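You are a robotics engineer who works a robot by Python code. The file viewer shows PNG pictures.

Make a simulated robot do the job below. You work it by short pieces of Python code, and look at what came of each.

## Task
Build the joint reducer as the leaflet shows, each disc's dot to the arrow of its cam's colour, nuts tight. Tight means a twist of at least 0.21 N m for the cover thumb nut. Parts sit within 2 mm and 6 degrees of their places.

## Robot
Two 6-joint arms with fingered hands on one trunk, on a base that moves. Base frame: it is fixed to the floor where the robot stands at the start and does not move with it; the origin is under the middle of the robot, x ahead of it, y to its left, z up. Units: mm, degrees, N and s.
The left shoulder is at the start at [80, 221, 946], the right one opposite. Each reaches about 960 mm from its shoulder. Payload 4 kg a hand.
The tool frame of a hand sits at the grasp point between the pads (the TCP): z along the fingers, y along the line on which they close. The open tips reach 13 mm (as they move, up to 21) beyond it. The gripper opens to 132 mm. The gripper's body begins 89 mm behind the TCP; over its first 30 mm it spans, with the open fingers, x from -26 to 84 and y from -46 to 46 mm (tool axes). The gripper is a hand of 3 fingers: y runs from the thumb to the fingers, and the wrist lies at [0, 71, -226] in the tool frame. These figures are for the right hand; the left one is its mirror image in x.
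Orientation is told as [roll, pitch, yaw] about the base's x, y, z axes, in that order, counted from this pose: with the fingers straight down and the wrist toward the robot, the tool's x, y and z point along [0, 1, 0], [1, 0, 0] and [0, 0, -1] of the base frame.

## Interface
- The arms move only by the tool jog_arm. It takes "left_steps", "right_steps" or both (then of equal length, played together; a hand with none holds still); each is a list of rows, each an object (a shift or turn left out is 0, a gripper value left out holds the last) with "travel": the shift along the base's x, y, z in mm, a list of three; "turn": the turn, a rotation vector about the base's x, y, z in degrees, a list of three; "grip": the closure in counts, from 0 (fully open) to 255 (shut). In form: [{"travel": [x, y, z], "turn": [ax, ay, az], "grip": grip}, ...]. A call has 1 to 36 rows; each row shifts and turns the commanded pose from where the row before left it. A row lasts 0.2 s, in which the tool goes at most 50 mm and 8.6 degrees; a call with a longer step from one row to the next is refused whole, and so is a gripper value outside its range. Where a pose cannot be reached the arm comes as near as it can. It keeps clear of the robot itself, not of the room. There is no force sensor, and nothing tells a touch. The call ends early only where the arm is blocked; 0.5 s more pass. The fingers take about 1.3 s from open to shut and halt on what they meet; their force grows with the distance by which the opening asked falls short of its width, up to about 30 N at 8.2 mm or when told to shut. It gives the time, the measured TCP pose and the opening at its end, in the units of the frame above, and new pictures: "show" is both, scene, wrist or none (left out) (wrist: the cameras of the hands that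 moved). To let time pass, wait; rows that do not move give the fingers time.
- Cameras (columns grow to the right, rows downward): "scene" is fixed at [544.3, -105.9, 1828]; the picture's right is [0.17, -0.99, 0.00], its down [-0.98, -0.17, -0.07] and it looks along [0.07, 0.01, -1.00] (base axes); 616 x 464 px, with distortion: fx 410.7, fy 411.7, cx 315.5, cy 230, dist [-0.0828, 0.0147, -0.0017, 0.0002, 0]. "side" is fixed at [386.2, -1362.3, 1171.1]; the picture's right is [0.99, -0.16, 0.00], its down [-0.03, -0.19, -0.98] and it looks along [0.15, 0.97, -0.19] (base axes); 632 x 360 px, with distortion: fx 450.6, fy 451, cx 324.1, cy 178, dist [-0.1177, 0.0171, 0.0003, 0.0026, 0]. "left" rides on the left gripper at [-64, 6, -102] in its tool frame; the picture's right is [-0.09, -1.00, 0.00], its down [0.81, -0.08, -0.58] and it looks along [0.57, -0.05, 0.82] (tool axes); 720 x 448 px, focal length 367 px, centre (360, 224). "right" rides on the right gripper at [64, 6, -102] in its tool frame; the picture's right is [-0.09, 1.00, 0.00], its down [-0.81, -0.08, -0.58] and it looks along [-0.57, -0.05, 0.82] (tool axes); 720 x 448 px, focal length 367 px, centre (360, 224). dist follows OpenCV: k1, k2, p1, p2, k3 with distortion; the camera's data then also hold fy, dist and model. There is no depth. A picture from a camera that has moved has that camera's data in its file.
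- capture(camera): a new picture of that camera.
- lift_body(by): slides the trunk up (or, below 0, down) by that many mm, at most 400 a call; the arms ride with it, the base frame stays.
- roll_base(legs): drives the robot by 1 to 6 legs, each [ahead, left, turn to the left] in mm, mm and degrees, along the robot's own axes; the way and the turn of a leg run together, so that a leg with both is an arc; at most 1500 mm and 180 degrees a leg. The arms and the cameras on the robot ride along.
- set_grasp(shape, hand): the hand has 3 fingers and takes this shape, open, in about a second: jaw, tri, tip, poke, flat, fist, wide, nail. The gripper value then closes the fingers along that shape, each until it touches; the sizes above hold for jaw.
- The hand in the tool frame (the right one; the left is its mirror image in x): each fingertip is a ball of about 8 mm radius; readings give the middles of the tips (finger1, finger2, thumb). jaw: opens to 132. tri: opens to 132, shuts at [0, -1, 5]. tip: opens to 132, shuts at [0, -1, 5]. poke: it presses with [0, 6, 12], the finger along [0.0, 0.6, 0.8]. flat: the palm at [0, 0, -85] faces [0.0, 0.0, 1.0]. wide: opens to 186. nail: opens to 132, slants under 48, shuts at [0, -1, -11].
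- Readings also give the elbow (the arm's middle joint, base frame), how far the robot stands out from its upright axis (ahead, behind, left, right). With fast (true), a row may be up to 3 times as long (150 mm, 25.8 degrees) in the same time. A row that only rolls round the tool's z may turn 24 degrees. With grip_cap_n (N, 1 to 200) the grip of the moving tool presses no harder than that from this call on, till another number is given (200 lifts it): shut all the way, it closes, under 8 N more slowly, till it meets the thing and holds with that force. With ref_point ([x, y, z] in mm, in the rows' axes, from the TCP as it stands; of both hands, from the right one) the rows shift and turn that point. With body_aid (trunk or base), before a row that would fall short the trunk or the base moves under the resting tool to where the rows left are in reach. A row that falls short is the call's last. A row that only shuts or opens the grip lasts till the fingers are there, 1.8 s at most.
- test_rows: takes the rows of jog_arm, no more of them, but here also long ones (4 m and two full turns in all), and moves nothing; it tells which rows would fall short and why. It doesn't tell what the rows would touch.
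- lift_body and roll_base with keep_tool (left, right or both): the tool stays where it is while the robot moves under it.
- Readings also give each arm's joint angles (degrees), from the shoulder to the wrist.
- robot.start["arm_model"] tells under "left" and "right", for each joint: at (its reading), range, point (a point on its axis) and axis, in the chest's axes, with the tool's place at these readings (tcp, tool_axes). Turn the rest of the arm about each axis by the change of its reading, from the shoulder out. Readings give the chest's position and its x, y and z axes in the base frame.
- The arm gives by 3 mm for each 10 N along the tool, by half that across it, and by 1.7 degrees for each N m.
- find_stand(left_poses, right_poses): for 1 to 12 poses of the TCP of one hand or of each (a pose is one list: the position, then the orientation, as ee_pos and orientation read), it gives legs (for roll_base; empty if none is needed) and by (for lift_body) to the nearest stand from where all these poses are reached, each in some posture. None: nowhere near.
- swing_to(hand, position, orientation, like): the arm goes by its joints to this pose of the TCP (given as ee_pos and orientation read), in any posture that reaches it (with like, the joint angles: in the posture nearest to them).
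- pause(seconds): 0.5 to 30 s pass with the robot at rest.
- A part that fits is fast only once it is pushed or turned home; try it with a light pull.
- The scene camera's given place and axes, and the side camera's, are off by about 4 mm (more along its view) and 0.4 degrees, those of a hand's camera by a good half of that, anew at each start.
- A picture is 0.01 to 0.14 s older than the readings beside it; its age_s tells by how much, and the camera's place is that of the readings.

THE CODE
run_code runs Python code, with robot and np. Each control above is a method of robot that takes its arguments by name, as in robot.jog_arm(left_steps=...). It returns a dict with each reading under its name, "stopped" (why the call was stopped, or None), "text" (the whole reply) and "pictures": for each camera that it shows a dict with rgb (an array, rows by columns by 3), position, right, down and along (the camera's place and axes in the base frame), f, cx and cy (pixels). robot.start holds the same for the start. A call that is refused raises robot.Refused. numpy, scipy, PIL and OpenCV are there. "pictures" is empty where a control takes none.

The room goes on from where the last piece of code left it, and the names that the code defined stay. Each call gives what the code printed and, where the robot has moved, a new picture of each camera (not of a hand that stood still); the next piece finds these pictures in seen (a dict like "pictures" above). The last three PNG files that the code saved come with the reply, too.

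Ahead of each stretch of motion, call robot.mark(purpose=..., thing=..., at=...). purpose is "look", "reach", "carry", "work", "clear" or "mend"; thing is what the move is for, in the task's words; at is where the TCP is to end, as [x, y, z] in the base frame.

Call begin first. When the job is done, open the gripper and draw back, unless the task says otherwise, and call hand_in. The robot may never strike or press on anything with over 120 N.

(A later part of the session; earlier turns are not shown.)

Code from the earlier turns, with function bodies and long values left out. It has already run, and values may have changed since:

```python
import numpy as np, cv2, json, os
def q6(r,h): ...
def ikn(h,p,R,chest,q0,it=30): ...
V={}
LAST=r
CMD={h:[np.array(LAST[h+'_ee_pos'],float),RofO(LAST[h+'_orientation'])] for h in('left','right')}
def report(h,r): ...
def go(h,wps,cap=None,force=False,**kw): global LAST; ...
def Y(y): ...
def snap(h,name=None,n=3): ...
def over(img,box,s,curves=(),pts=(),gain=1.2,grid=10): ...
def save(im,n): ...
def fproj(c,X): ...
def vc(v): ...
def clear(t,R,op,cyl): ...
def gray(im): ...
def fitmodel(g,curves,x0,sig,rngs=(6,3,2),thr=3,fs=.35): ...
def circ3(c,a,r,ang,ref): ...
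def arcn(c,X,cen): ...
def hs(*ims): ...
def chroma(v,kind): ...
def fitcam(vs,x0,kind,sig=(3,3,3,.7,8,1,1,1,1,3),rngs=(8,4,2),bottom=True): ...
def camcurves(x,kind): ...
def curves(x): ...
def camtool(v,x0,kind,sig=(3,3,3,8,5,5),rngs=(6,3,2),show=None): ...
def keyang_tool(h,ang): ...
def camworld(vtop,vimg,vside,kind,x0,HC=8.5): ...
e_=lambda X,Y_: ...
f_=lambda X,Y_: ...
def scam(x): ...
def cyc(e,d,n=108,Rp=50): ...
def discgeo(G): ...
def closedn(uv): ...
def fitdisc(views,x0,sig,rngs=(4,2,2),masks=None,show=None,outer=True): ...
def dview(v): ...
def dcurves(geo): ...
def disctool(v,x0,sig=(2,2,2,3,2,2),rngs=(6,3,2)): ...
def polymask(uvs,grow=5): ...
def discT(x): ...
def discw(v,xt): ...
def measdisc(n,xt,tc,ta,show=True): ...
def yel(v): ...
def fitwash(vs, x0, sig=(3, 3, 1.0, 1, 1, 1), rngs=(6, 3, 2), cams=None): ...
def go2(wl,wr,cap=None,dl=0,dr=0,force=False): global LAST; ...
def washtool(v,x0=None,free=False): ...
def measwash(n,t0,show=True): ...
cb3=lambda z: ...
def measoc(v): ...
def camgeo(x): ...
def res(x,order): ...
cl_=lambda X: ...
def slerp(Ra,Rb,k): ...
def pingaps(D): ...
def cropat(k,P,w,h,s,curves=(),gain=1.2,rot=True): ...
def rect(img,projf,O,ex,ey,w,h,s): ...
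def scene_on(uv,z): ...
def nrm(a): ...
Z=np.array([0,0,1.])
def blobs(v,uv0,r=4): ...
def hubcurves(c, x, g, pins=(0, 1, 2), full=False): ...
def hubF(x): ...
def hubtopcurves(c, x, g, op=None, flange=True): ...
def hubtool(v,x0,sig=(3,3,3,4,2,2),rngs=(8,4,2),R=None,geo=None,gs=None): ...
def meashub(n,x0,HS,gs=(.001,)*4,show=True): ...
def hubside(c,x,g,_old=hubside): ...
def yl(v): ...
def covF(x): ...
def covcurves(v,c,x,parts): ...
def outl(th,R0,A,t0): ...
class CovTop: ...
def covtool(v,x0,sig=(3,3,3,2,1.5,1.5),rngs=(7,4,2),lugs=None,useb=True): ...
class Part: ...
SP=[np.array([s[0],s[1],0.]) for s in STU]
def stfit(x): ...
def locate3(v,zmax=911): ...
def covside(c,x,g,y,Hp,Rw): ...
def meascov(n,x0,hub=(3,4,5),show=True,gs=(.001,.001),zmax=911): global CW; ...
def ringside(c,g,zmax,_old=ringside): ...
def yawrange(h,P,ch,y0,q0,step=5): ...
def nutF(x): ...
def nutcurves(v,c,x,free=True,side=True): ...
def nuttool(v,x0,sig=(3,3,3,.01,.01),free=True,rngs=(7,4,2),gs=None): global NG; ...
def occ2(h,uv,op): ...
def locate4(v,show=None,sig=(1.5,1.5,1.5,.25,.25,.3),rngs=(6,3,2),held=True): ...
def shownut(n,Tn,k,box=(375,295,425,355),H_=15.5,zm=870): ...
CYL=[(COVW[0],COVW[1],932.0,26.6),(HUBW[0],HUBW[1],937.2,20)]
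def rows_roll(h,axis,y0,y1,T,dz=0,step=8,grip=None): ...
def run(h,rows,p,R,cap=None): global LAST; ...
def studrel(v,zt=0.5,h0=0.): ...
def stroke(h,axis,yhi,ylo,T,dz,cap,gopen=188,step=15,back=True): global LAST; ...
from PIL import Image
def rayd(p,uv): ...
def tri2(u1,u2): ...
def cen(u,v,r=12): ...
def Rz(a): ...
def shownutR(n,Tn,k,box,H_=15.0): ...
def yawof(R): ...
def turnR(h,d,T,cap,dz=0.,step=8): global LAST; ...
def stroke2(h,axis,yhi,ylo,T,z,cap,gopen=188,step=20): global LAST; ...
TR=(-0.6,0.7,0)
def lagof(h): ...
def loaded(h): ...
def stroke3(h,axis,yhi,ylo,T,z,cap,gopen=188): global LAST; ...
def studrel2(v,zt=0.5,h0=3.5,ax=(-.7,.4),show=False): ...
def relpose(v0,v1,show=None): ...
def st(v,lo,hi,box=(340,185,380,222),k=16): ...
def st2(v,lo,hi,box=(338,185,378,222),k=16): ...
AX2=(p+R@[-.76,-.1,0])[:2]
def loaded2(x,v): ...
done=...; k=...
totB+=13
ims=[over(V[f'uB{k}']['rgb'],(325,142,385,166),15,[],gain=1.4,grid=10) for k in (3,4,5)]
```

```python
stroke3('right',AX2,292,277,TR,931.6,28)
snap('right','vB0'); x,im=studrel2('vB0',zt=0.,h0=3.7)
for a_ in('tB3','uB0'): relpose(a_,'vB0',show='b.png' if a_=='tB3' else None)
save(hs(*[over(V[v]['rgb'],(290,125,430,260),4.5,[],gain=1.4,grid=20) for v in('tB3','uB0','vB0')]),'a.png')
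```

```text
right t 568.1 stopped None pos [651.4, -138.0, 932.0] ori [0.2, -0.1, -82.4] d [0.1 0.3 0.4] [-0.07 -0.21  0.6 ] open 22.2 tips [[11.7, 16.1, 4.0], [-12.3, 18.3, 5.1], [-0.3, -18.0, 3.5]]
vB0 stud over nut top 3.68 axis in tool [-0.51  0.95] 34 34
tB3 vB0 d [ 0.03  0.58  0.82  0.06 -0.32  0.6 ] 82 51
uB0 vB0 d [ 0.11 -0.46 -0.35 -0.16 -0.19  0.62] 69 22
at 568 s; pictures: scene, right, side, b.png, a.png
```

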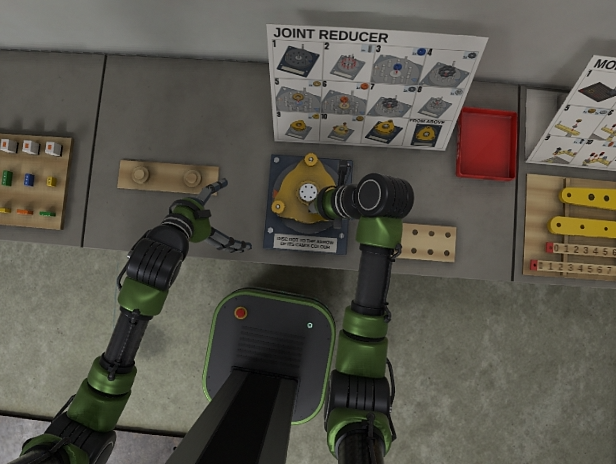

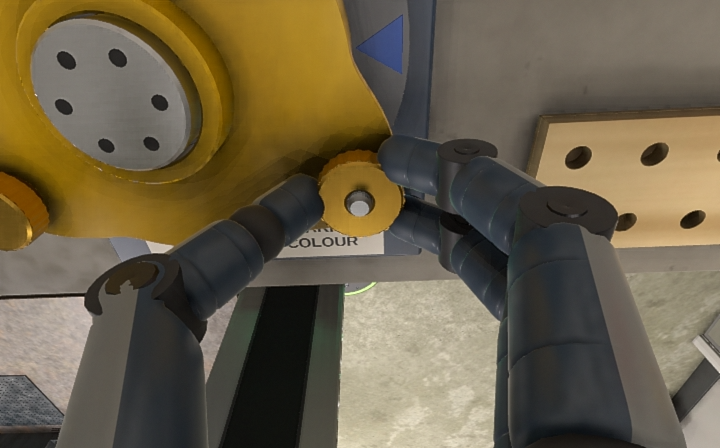

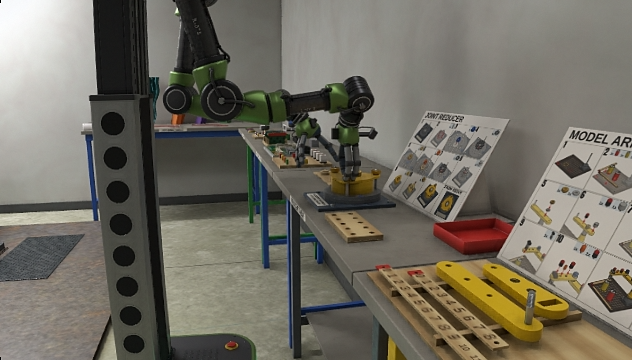

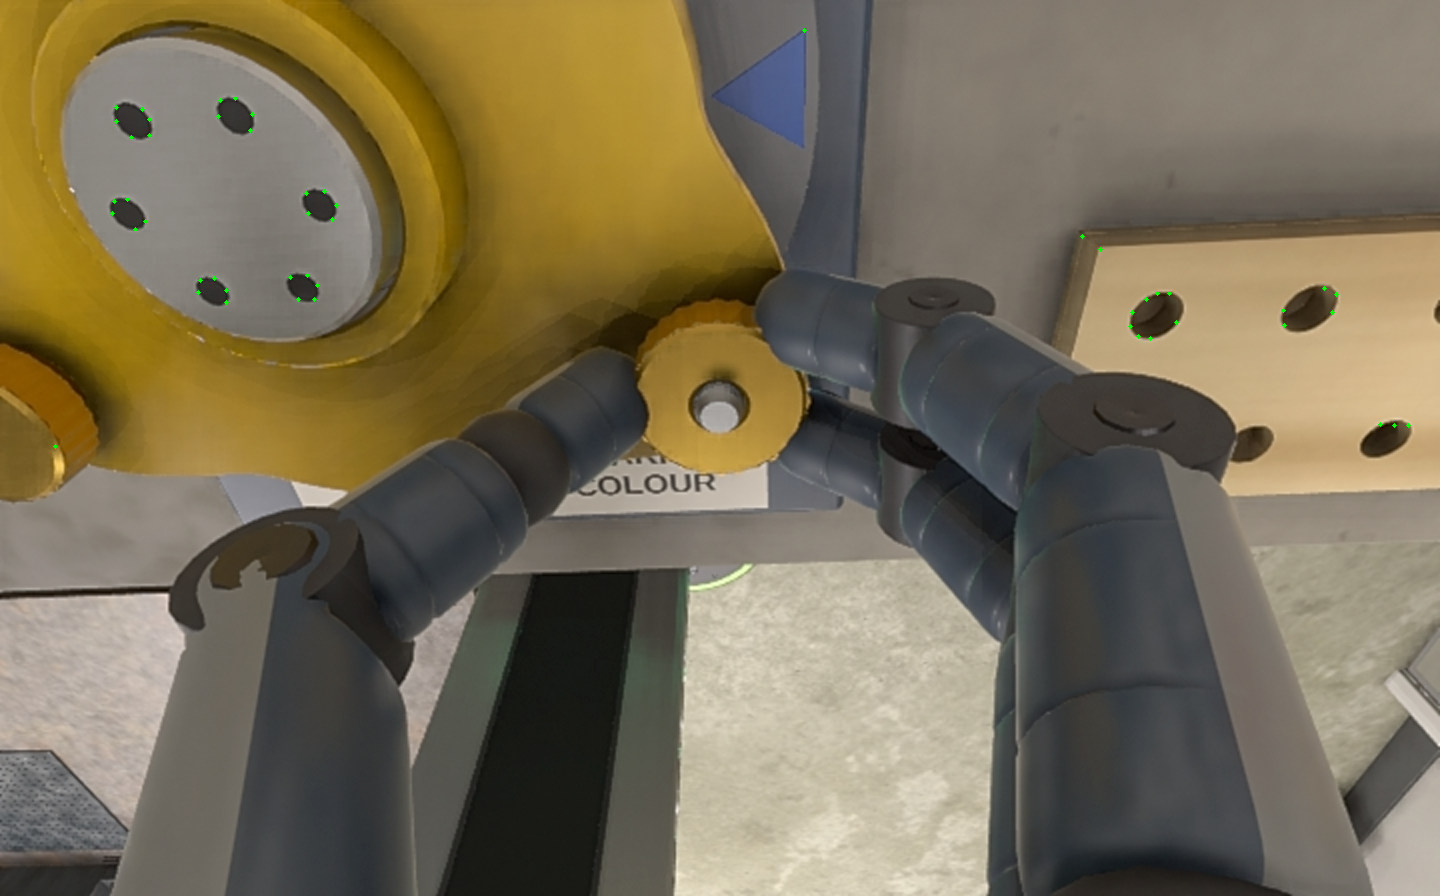

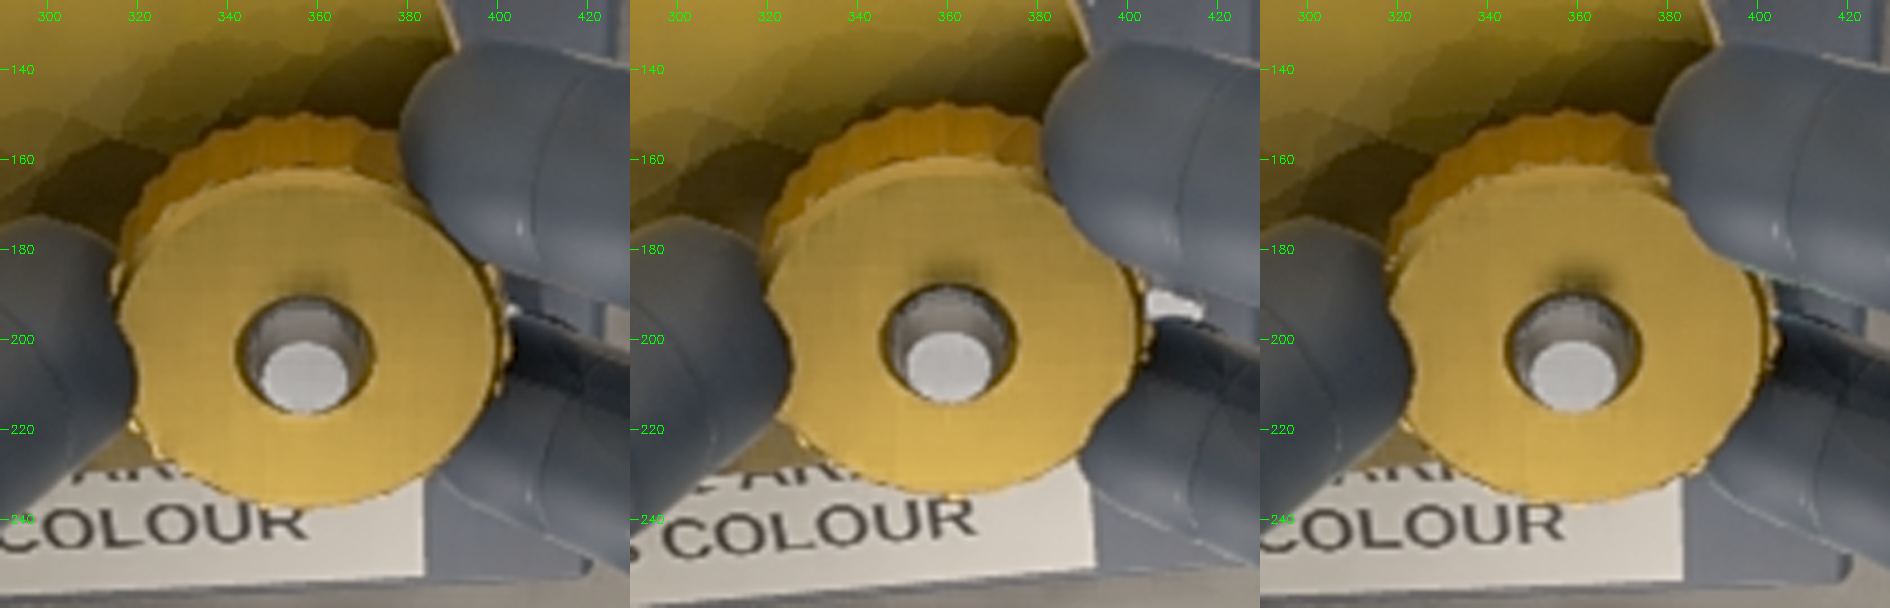

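```python
turnR('right',-9,TR,28,step=5)
snap('right','vB1'); x,im=studrel2('vB1',zt=0.,h0=3.7)
for a_ in('tB3','uB0','tB4','uB1','vB0'): relpose(a_,'vB1')
ims=[over(V[v]['rgb'],(325,144,385,168),15,[],gain=1.4,grid=10) for v in ('vB0','vB1')]
Image.fromarray(np.vstack([np.array(i) for i in ims])).save('a.png')
```

```text
right t 569.0 stopped None pos [651.5, -138.0, 932.1] ori [0.2, -0.3, -91.3] d [0.1 0.4 0.5] [-0.31 -0.19  0.7 ] open 22.2 tips [[11.7, 16.1, 4.0], [-12.3, 18.3, 5.1], [-0.3, -18.0, 3.5]]
vB1 stud over nut top 3.71 axis in tool [-0.33  0.98] 34 34
tB3 vB1 d [ 0.01  0.83  0.7  -0.25 -0.05  1.03] 79 7
uB0 vB1 d [-0.07 -0.34 -0.26 -0.37 -0.19  0.89] 67 10
tB4 vB1 d [-0.22  0.53  0.57 -0.25 -1.08  0.51] 44 0
uB1 vB1 d [-0.3  -0.46 -0.41 -0.35 -0.31  1.07] 44 4
vB0 vB1 d [-0.23  0.33 -0.08 -0.2  -0.11  0.22] 75 3
at 569 s; pictures: scene, right, side, a.png
```

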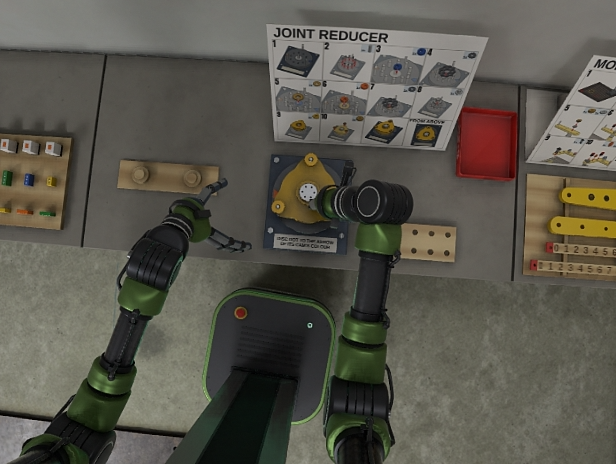

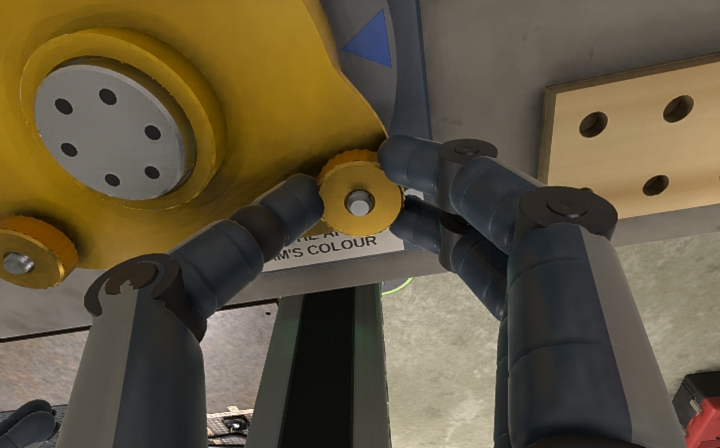

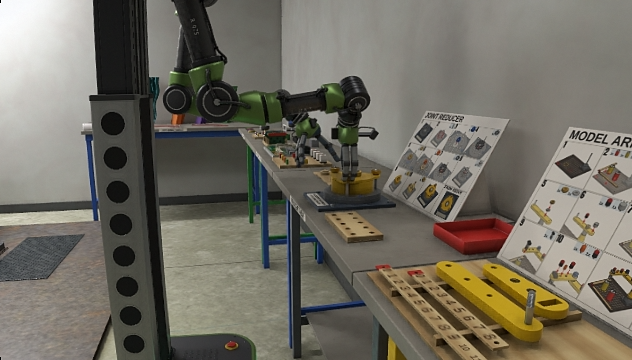

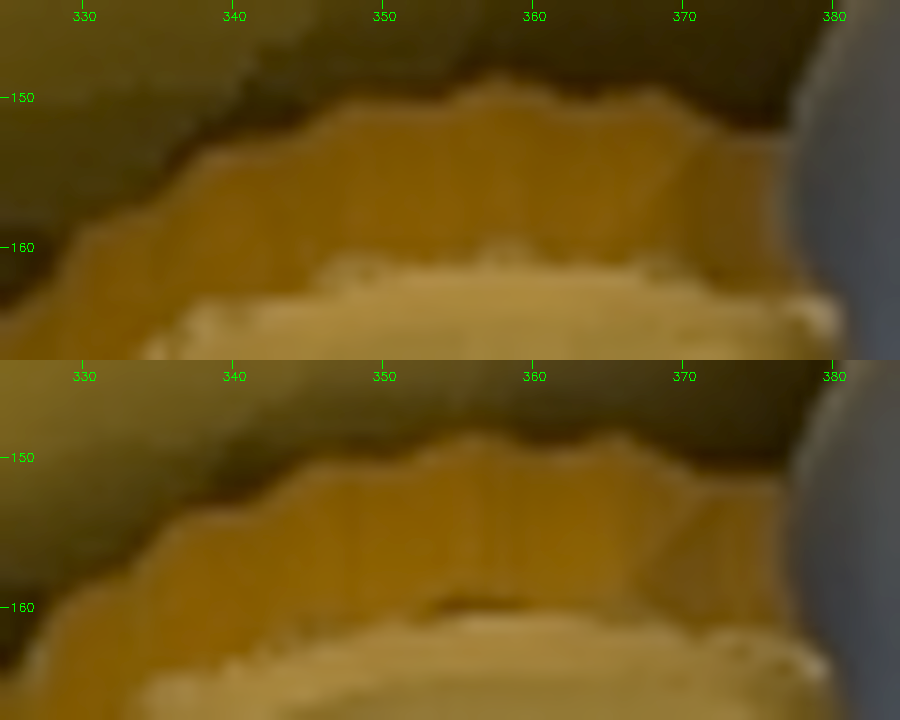

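```python
def studfar(v,k,h0=3.5):
    h=V[v]['hand']; c=vc(v); g=gray(V[v]['rgb']); bl=V[v]['rgb'][...,2].astype(float)
    def cur(x):
        S=np.array([x[0],x[1],935.5]); T=S-[0,0,x[2]]; d=T-c['position']; out=[]
        uv,n=arcn(c,circ3(S,Z,3.0,np.linspace(-60,60,14),d),S); out.append((uv,-1,n,bl))
        uv,n=arcn(c,circ3(T,Z,5.03,np.linspace(-100,100,20),-d),T); out.append((uv,1,n,V[v]['rgb'][...,0].astype(float)-bl*.5))
        return out
    x,info=fitmodel(None,cur,[SP[k][0],SP[k][1],h0],[2,2,1.5],(4,2,2)); u=fproj(c,np.array([[x[0],x[1],933]]))[0].round().astype(int)
    print(v,k,x.round(2),info['n'],info['inl']); return over(V[v]['rgb'],(max(u[0]-20,0),u[1]-20,max(u[0]-20,0)+40,u[1]+20),10,[q[0] for q in cur(x)],gain=1.2,grid=20)
ims=[]
for v in('sB9','tB2','uB5'):
    locate4(v)
    for k in(0,1): ims.append(np.array(studfar(v,k)))
Image.fromarray(np.vstack([np.hstack(ims[0::2]),np.hstack(ims[1::2])])).save('a.png')
ch=LAST['chest position']; q=q6(LAST,'right')
for y in range(290,215,-10):
    q,e,mg=ikn('right',np.r_[SP[1][:2],932.],Y(y),ch,q,60); print(y,q.round(),round(e,2),round(mg,1),round(clear(np.r_[SP[1][:2],931.6],Y(y),36,CYL),1))
```

```text
sB9 dpose [-0.18  0.02 -1.96  0.43  0.03  0.12] 185 133 vs cmd [ 0.16  0.72 -1.27]
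sB9 0 [756.08 -65.02   3.44] 34 32
sB9 1 [639.42 -11.06   4.17] 34 28
tB2 dpose [ 0.1  -1.78 -0.42  0.51  0.    0.16] 186 131 vs cmd [ 0.44  0.57 -1.65]
tB2 0 [756.06 -65.     3.54] 34 32
tB2 1 [639.32 -11.01   4.01] 34 27
uB5 dpose [ 0.14 -0.28 -0.85  0.45 -0.11  0.22] 185 132 vs cmd [ 0.94 -1.62 -0.21]
uB5 0 [756.12 -64.99   3.62] 34 32
uB5 1 [639.56 -11.12   3.96] 34 28
290 [-18.  13.  84.  40. -97.  93.] 0.0 18.1 2.0
280 [-18.  11.  86.  40. -91. 101.] 0.01 24.0 2.4
270 [-18.   9.  89.  38. -85. 109.] 0.01 30.0 4.5
260 [-19.   8.  91.  35. -79. 118.] 0.01 35.9 8.4
250 [-20.   6.  93.  31. -74. 128.] 0.02 41.5 13.5
240 [-21.   5.  95.  26. -68. 138.] 0.02 33.9 19.1
230 [-22.   4.  96.  19. -64. 150.] 0.03 22.5 24.3
220 [-24.   3.  97.  12. -61. 162.] 0.03 10.0 29.3
at 569 s; pictures: a.png
```

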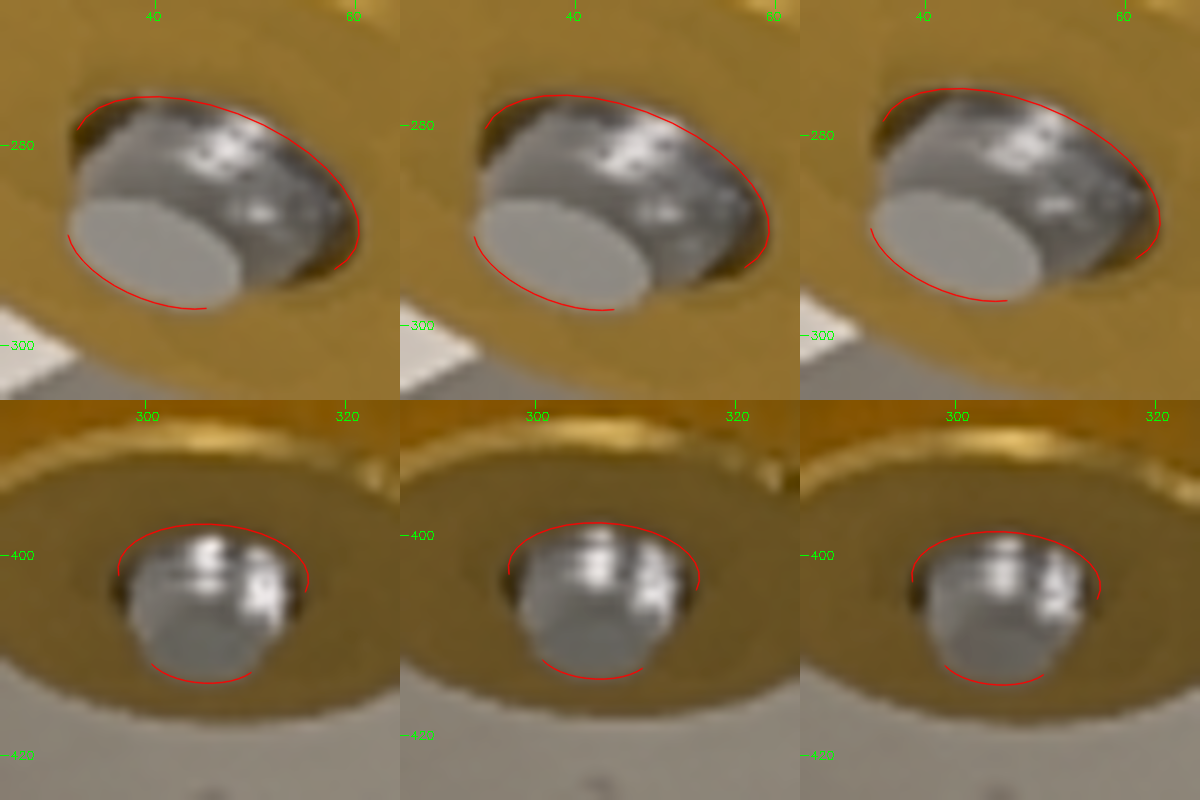

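```python
NUTS={0:931.8,2:931.8}
p,R=CMD['right']; YC=258; AX1=SP[1][:2]+[-0.4,0.0]; pC=np.r_[AX1-(Y(YC)@TR)[:2],931.6]
robot.mark(purpose='clear',thing='thumb nut',at=[float(p[0]),float(p[1]),958.])
go('right',[(p,R,178),((p[0],p[1],958),R,178,14)])
robot.mark(purpose='reach',thing='thumb nut',at=[float(a) for a in pC])
go('right',[((645,-110,963),Y(265),178),((pC[0],pC[1]-12,963),Y(YC),178),((pC[0],pC[1],955),Y(YC),178,20),(pC,Y(YC),178,9)])
snap('right','cC0'); x,im=studrel2('cC0',zt=0.,h0=3.6); save(hs(im,over(V['cC0']['rgb'],(280,125,440,260),2.55,[],gain=1.3,grid=20)),'a.png')
```

```text
right t 571.6 stopped None pos [651.8, -137.1, 958.1] ori [0.0, -0.2, -91.9] d [0.4 1.3 0.1] [-0.2   0.01  0.1 ] open 39.9 tips [[11.6, 27.8, 4.8], [-11.4, 27.3, 5.2], [0.4, -29.0, 3.7]]
right t 573.6 stopped None pos [640.0, -9.4, 932.0] ori [0.0, 0.0, -101.9] d [0.1 1.4 0.4] [0.  0.  0.1] open 40.2 tips [[11.6, 27.8, 4.8], [-11.4, 27.3, 5.2], [0.4, -29.0, 3.7]]
cC0 stud over nut top 3.52 axis in tool [-0.14  0.6 ] 34 34
at 574 s; pictures: scene, right, side, a.png
```

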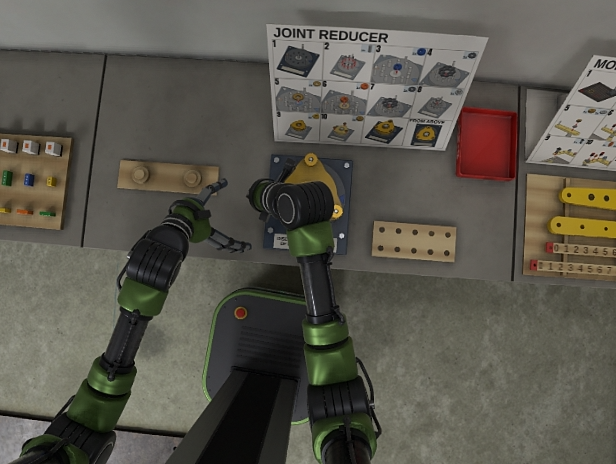

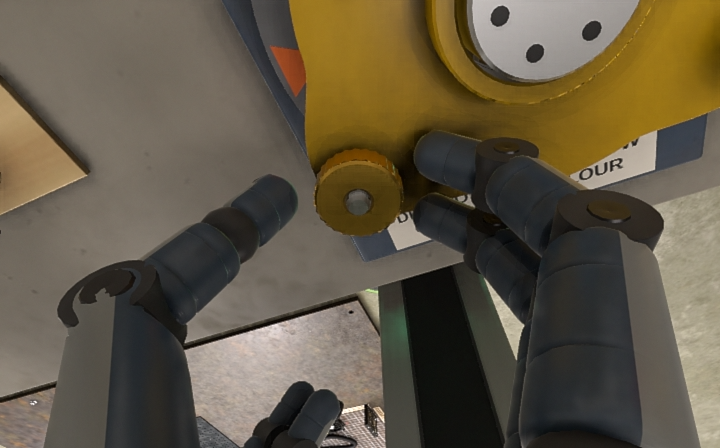

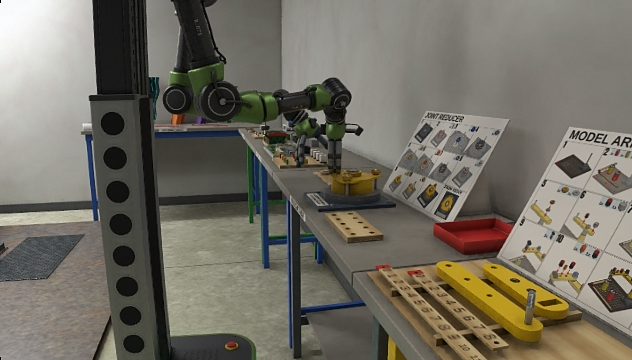

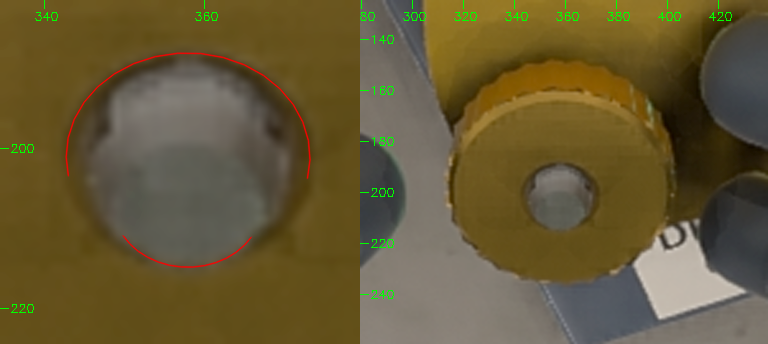

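```python
robot.mark(purpose='work',thing='thumb nut',at=[float(a) for a in pC])
go('right',[(pC,Y(YC),255)],cap=28); snap('right','cC1'); names=['cC1']
for j in range(4):
    turnR('right',-12,(-0.3,0.7,0),28,step=6); v=f'cC{j+2}'; names.append(v); snap('right',v); x,im=studrel2(v,zt=0.,h0=3.6)
    d,dr=lagof('right'); ax=(V[v]['cmd'][1].T@[x[0],x[1],0])[:2]
    if dr[2]>.62 or ax[0]<-2.0 or np.hypot(*d[:2])>4: break
ims=[over(V[v]['rgb'],(325,144,385,166),15,[],gain=1.4,grid=10) for v in names]
Image.fromarray(np.vstack([np.array(i) for i in ims])).save('a.png')
```

```text
right t 575.3 stopped None pos [640.1, -9.2, 932.4] ori [0.1, 0.1, -101.8] d [0.2 1.6 0.8] [ 0.08 -0.12  0.2 ] open 14.4 tips [[12.0, 15.1, 5.6], [-11.7, 15.8, 4.9], [-0.1, -15.5, 3.4]]
right t 576.3 stopped None pos [644.0, -6.2, 934.0] ori [-0.1, 0.3, -114.1] d [3.9 4.8 2.4] [ 0.31 -0.03 -0.1 ] open 11.9 tips [[11.5, -6.1, -3.3], [-11.6, 18.8, 6.3], [-0.6, -9.6, 0.9]]
cC2 stud over nut top 3.68 axis in tool [-0.84  0.56] 1 1
at 576 s; pictures: scene, right, side, a.png
```

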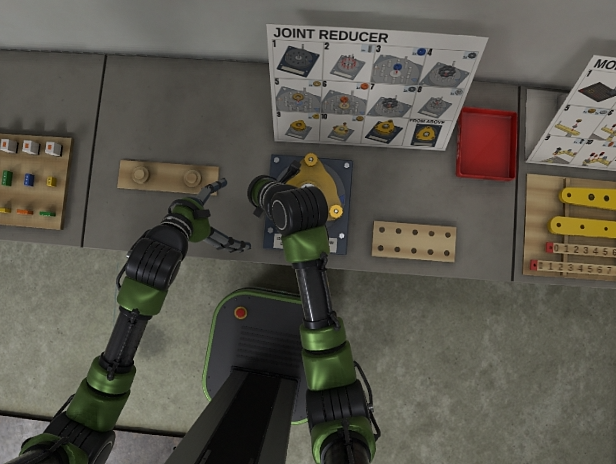

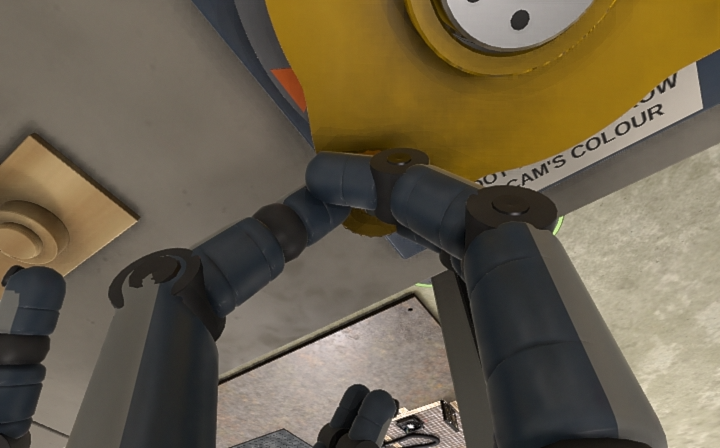

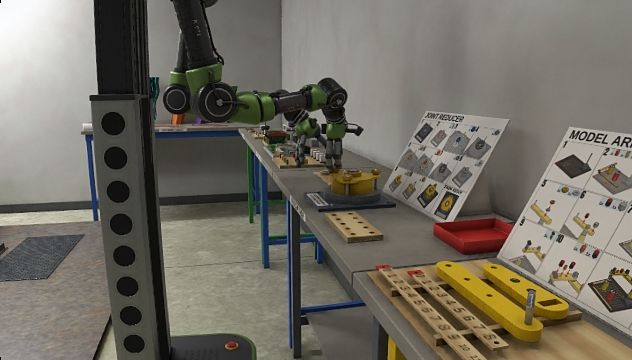

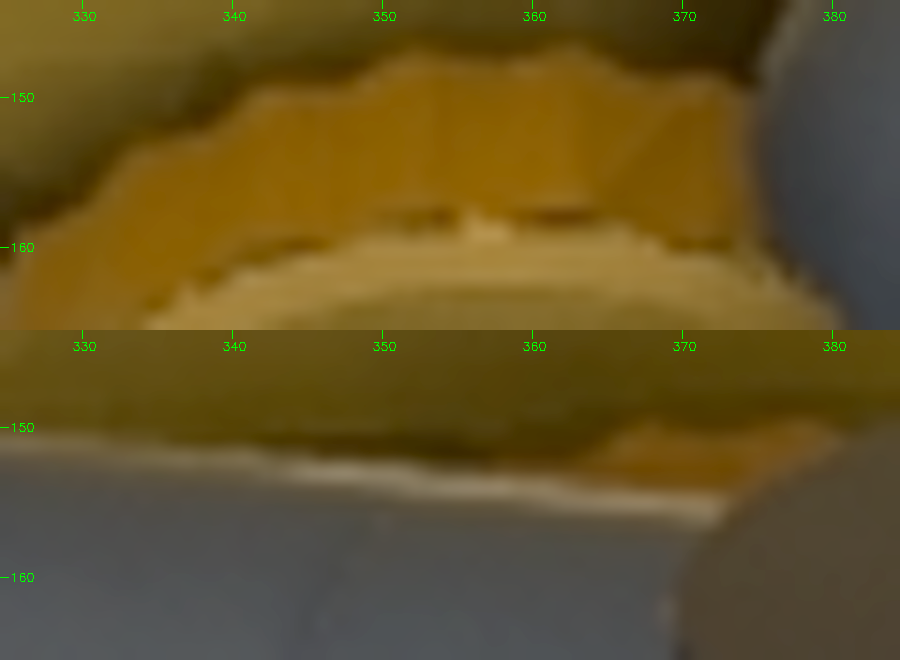

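```python
robot.mark(purpose='mend',thing='thumb nut',at=[float(a) for a in pC])
p,R=CMD['right']; pC2=np.r_[AX1+[0.2,0]-(Y(258)@TR)[:2],931.3]
go('right',[(p,R,180),(pC2,Y(258),180)],cap=15)
snap('right','cC3'); x,im=studrel2('cC3',zt=0.,h0=3.6)
ims=[over(V[v]['rgb'],(305,140,410,245),8,[],gain=1.4,grid=10) for v in('cC0','cC3')]
save(hs(*ims),'a.png'); relpose('cC0','cC3')
```

```text
right t 578.5 stopped None pos [638.6, -11.4, 933.1] ori [0.2, -0.4, -102.4] d [-1.5 -0.6  1.8] [-0.43 -0.11 -0.4 ] open 51.8 tips [[11.7, 48.8, 7.1], [-11.0, 26.9, 5.1], [0.3, -29.5, 4.1]]
cC3 stud over nut top 3.48 axis in tool [ 0.01 -1.05] 34 33
cC0 cC3 d [ 0.05 -1.39  1.53  0.02 -0.03 -0.75] 50 18
at 579 s; pictures: scene, right, left, side, a.png
```

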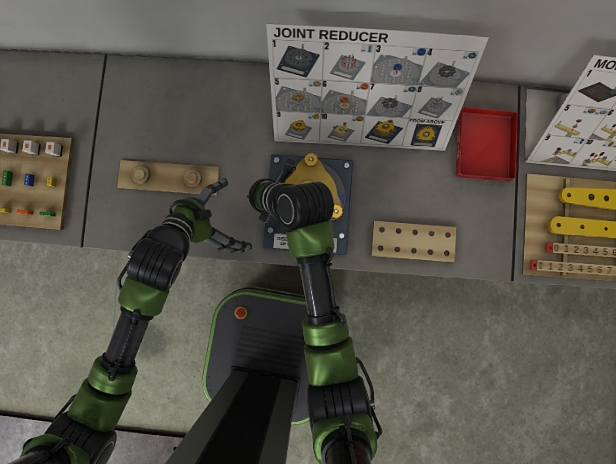

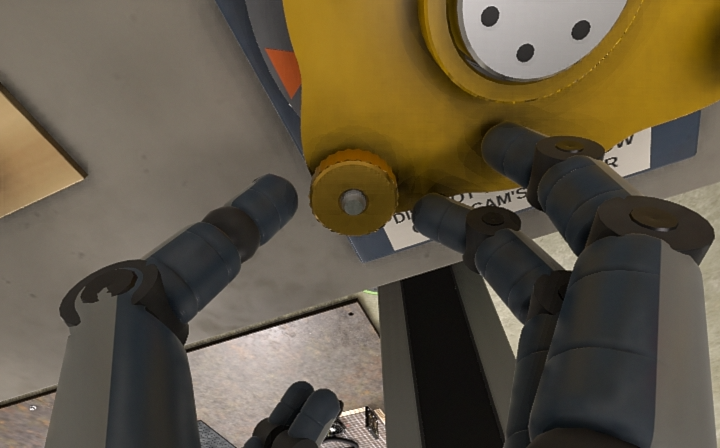

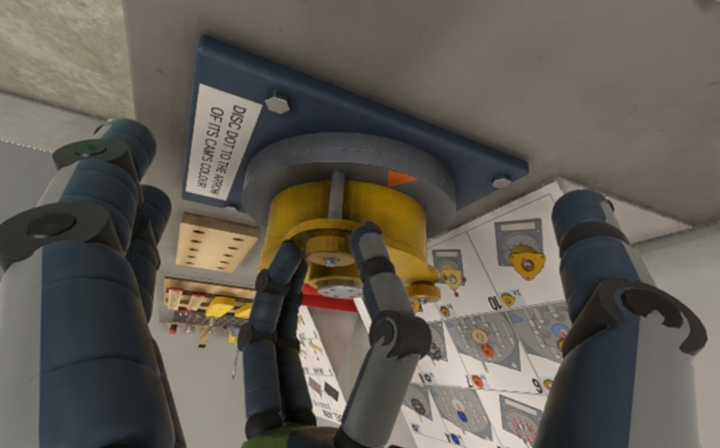

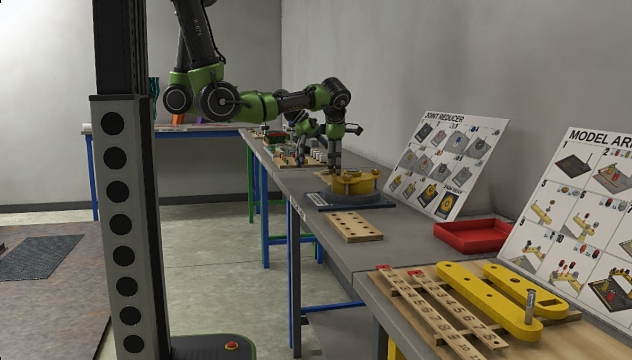

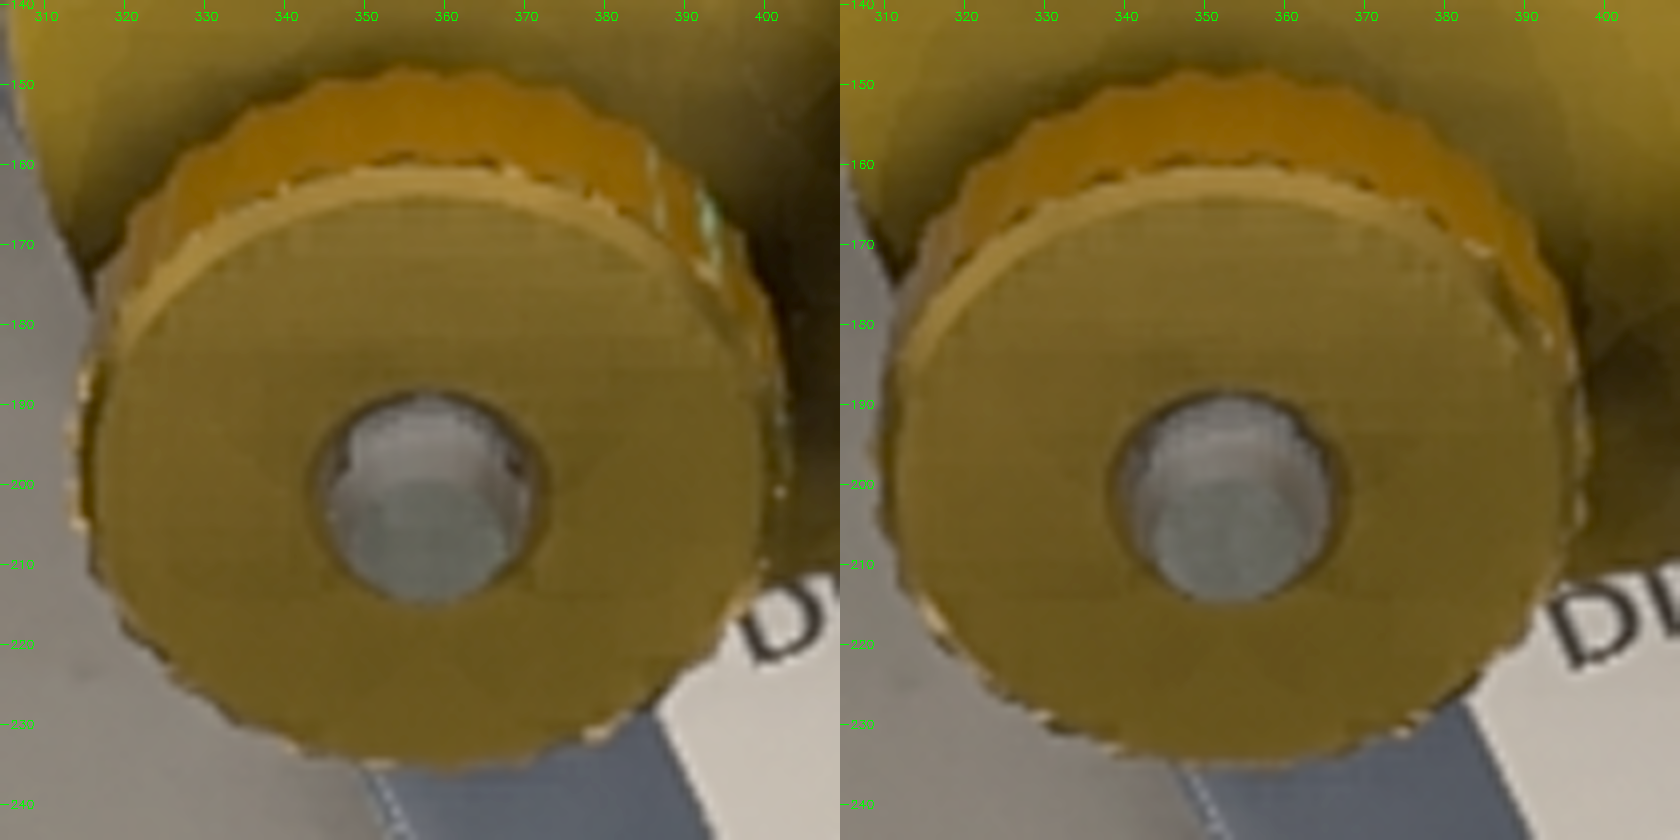

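```python
p,R=CMD['right']
go('right',[(p+[0,0,6],R,180)])
tp=np.array(LAST['right_fingertips'])
if abs(tp[0,1]-tp[1,1])<4:
    go('right',[(np.r_[p[:2]+[-.2,0],931.8],R,180,3)],ease=False)
snap('right','cC4'); x,im=studrel2('cC4',zt=0.,h0=3.6); relpose('cC0','cC4')
```

```text
right t 579.3 stopped None pos [639.6, -9.9, 935.7] ori [0.1, 0.1, -102.1] d [-0.5  0.9 -1.6] [ 0.08 -0.12 -0.1 ] open 38.4 tips [[12.4, 27.0, 5.0], [-11.0, 26.9, 5.1], [0.3, -29.5, 4.1]]
right t 580.3 stopped None pos [639.9, -9.1, 932.5] ori [0.2, 0.1, -102.1] d [-0.   1.7  0.7] [ 0.06 -0.22 -0.1 ] open 38.8 tips [[12.4, 27.0, 5.0], [-11.0, 26.9, 5.1], [0.3, -29.5, 4.1]]
cC4 stud over nut top 3.64 axis in tool [0.37 0.74] 34 32
cC0 cC4 d [-0.33  0.28 -0.35 -0.05 -0.67 -0.06] 52 26
at 580 s; pictures: scene, right, side
```

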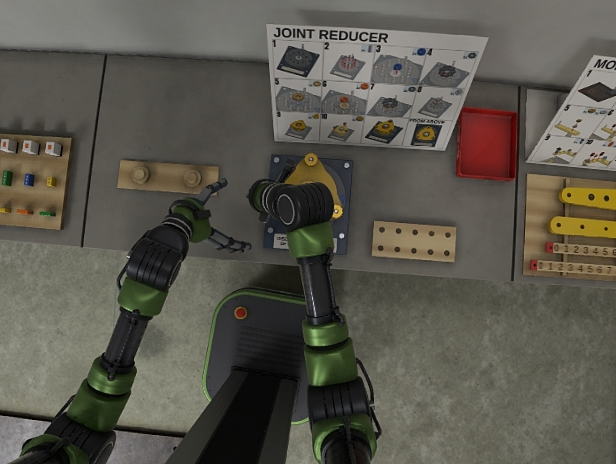

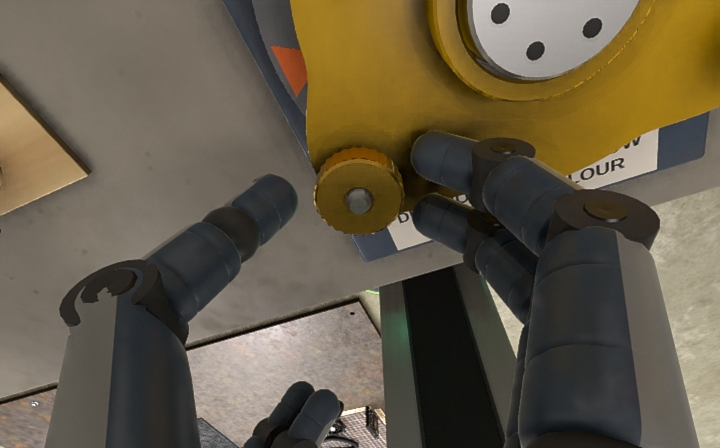

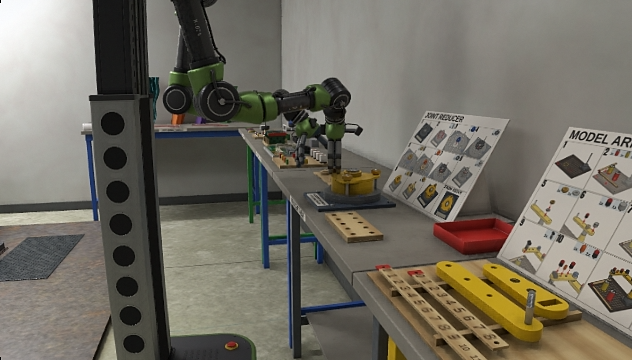

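```python
robot.mark(purpose='work',thing='thumb nut',at=[float(a) for a in CMD['right'][0]])
def closeturn(h,d,T,cap):
    global LAST
    p,R=CMD[h]; T=np.array(T,float); ref=R@T; R2=Rz(d)@R
    rows=[{'grip':255}]+[{'turn':[0,0,d*k],'grip':255} for k in(.25,.5,.25)]
    r=robot.jog_arm(**{h+'_steps':rows},grip_cap_n=cap,ref_point=[float(a) for a in ref]); LAST=r; CMD[h]=[p+ref-R2@T,R2]; report(h,r)
closeturn('right',-12,(0.1,0.7,0),15)
snap('right','cC5'); x,im=studrel2('cC5',zt=0.,h0=3.6); relpose('cC4','cC5')
ims=[over(V[v]['rgb'],(305,138,410,243),8,[],gain=1.4,grid=10) for v in('cC4','cC5')]
save(hs(*ims),'a.png')
```

```text
right t 582.3 stopped None pos [640.5, -6.6, 932.8] ori [0.1, 0.3, -113.7] d [0.4 4.3 1. ] [ 0.23 -0.21  0.3 ] open 13.9 tips [[11.1, 17.1, 6.5], [-12.0, 11.6, 4.0], [0.1, -13.4, 3.4]]
cC5 stud over nut top 2.12 axis in tool [1.31 2.05] 12 9
cC4 cC5 d [-3.84  0.39  0.62  1.02 -3.98  2.17] 38 1
at 583 s; pictures: scene, right, side, a.png
```

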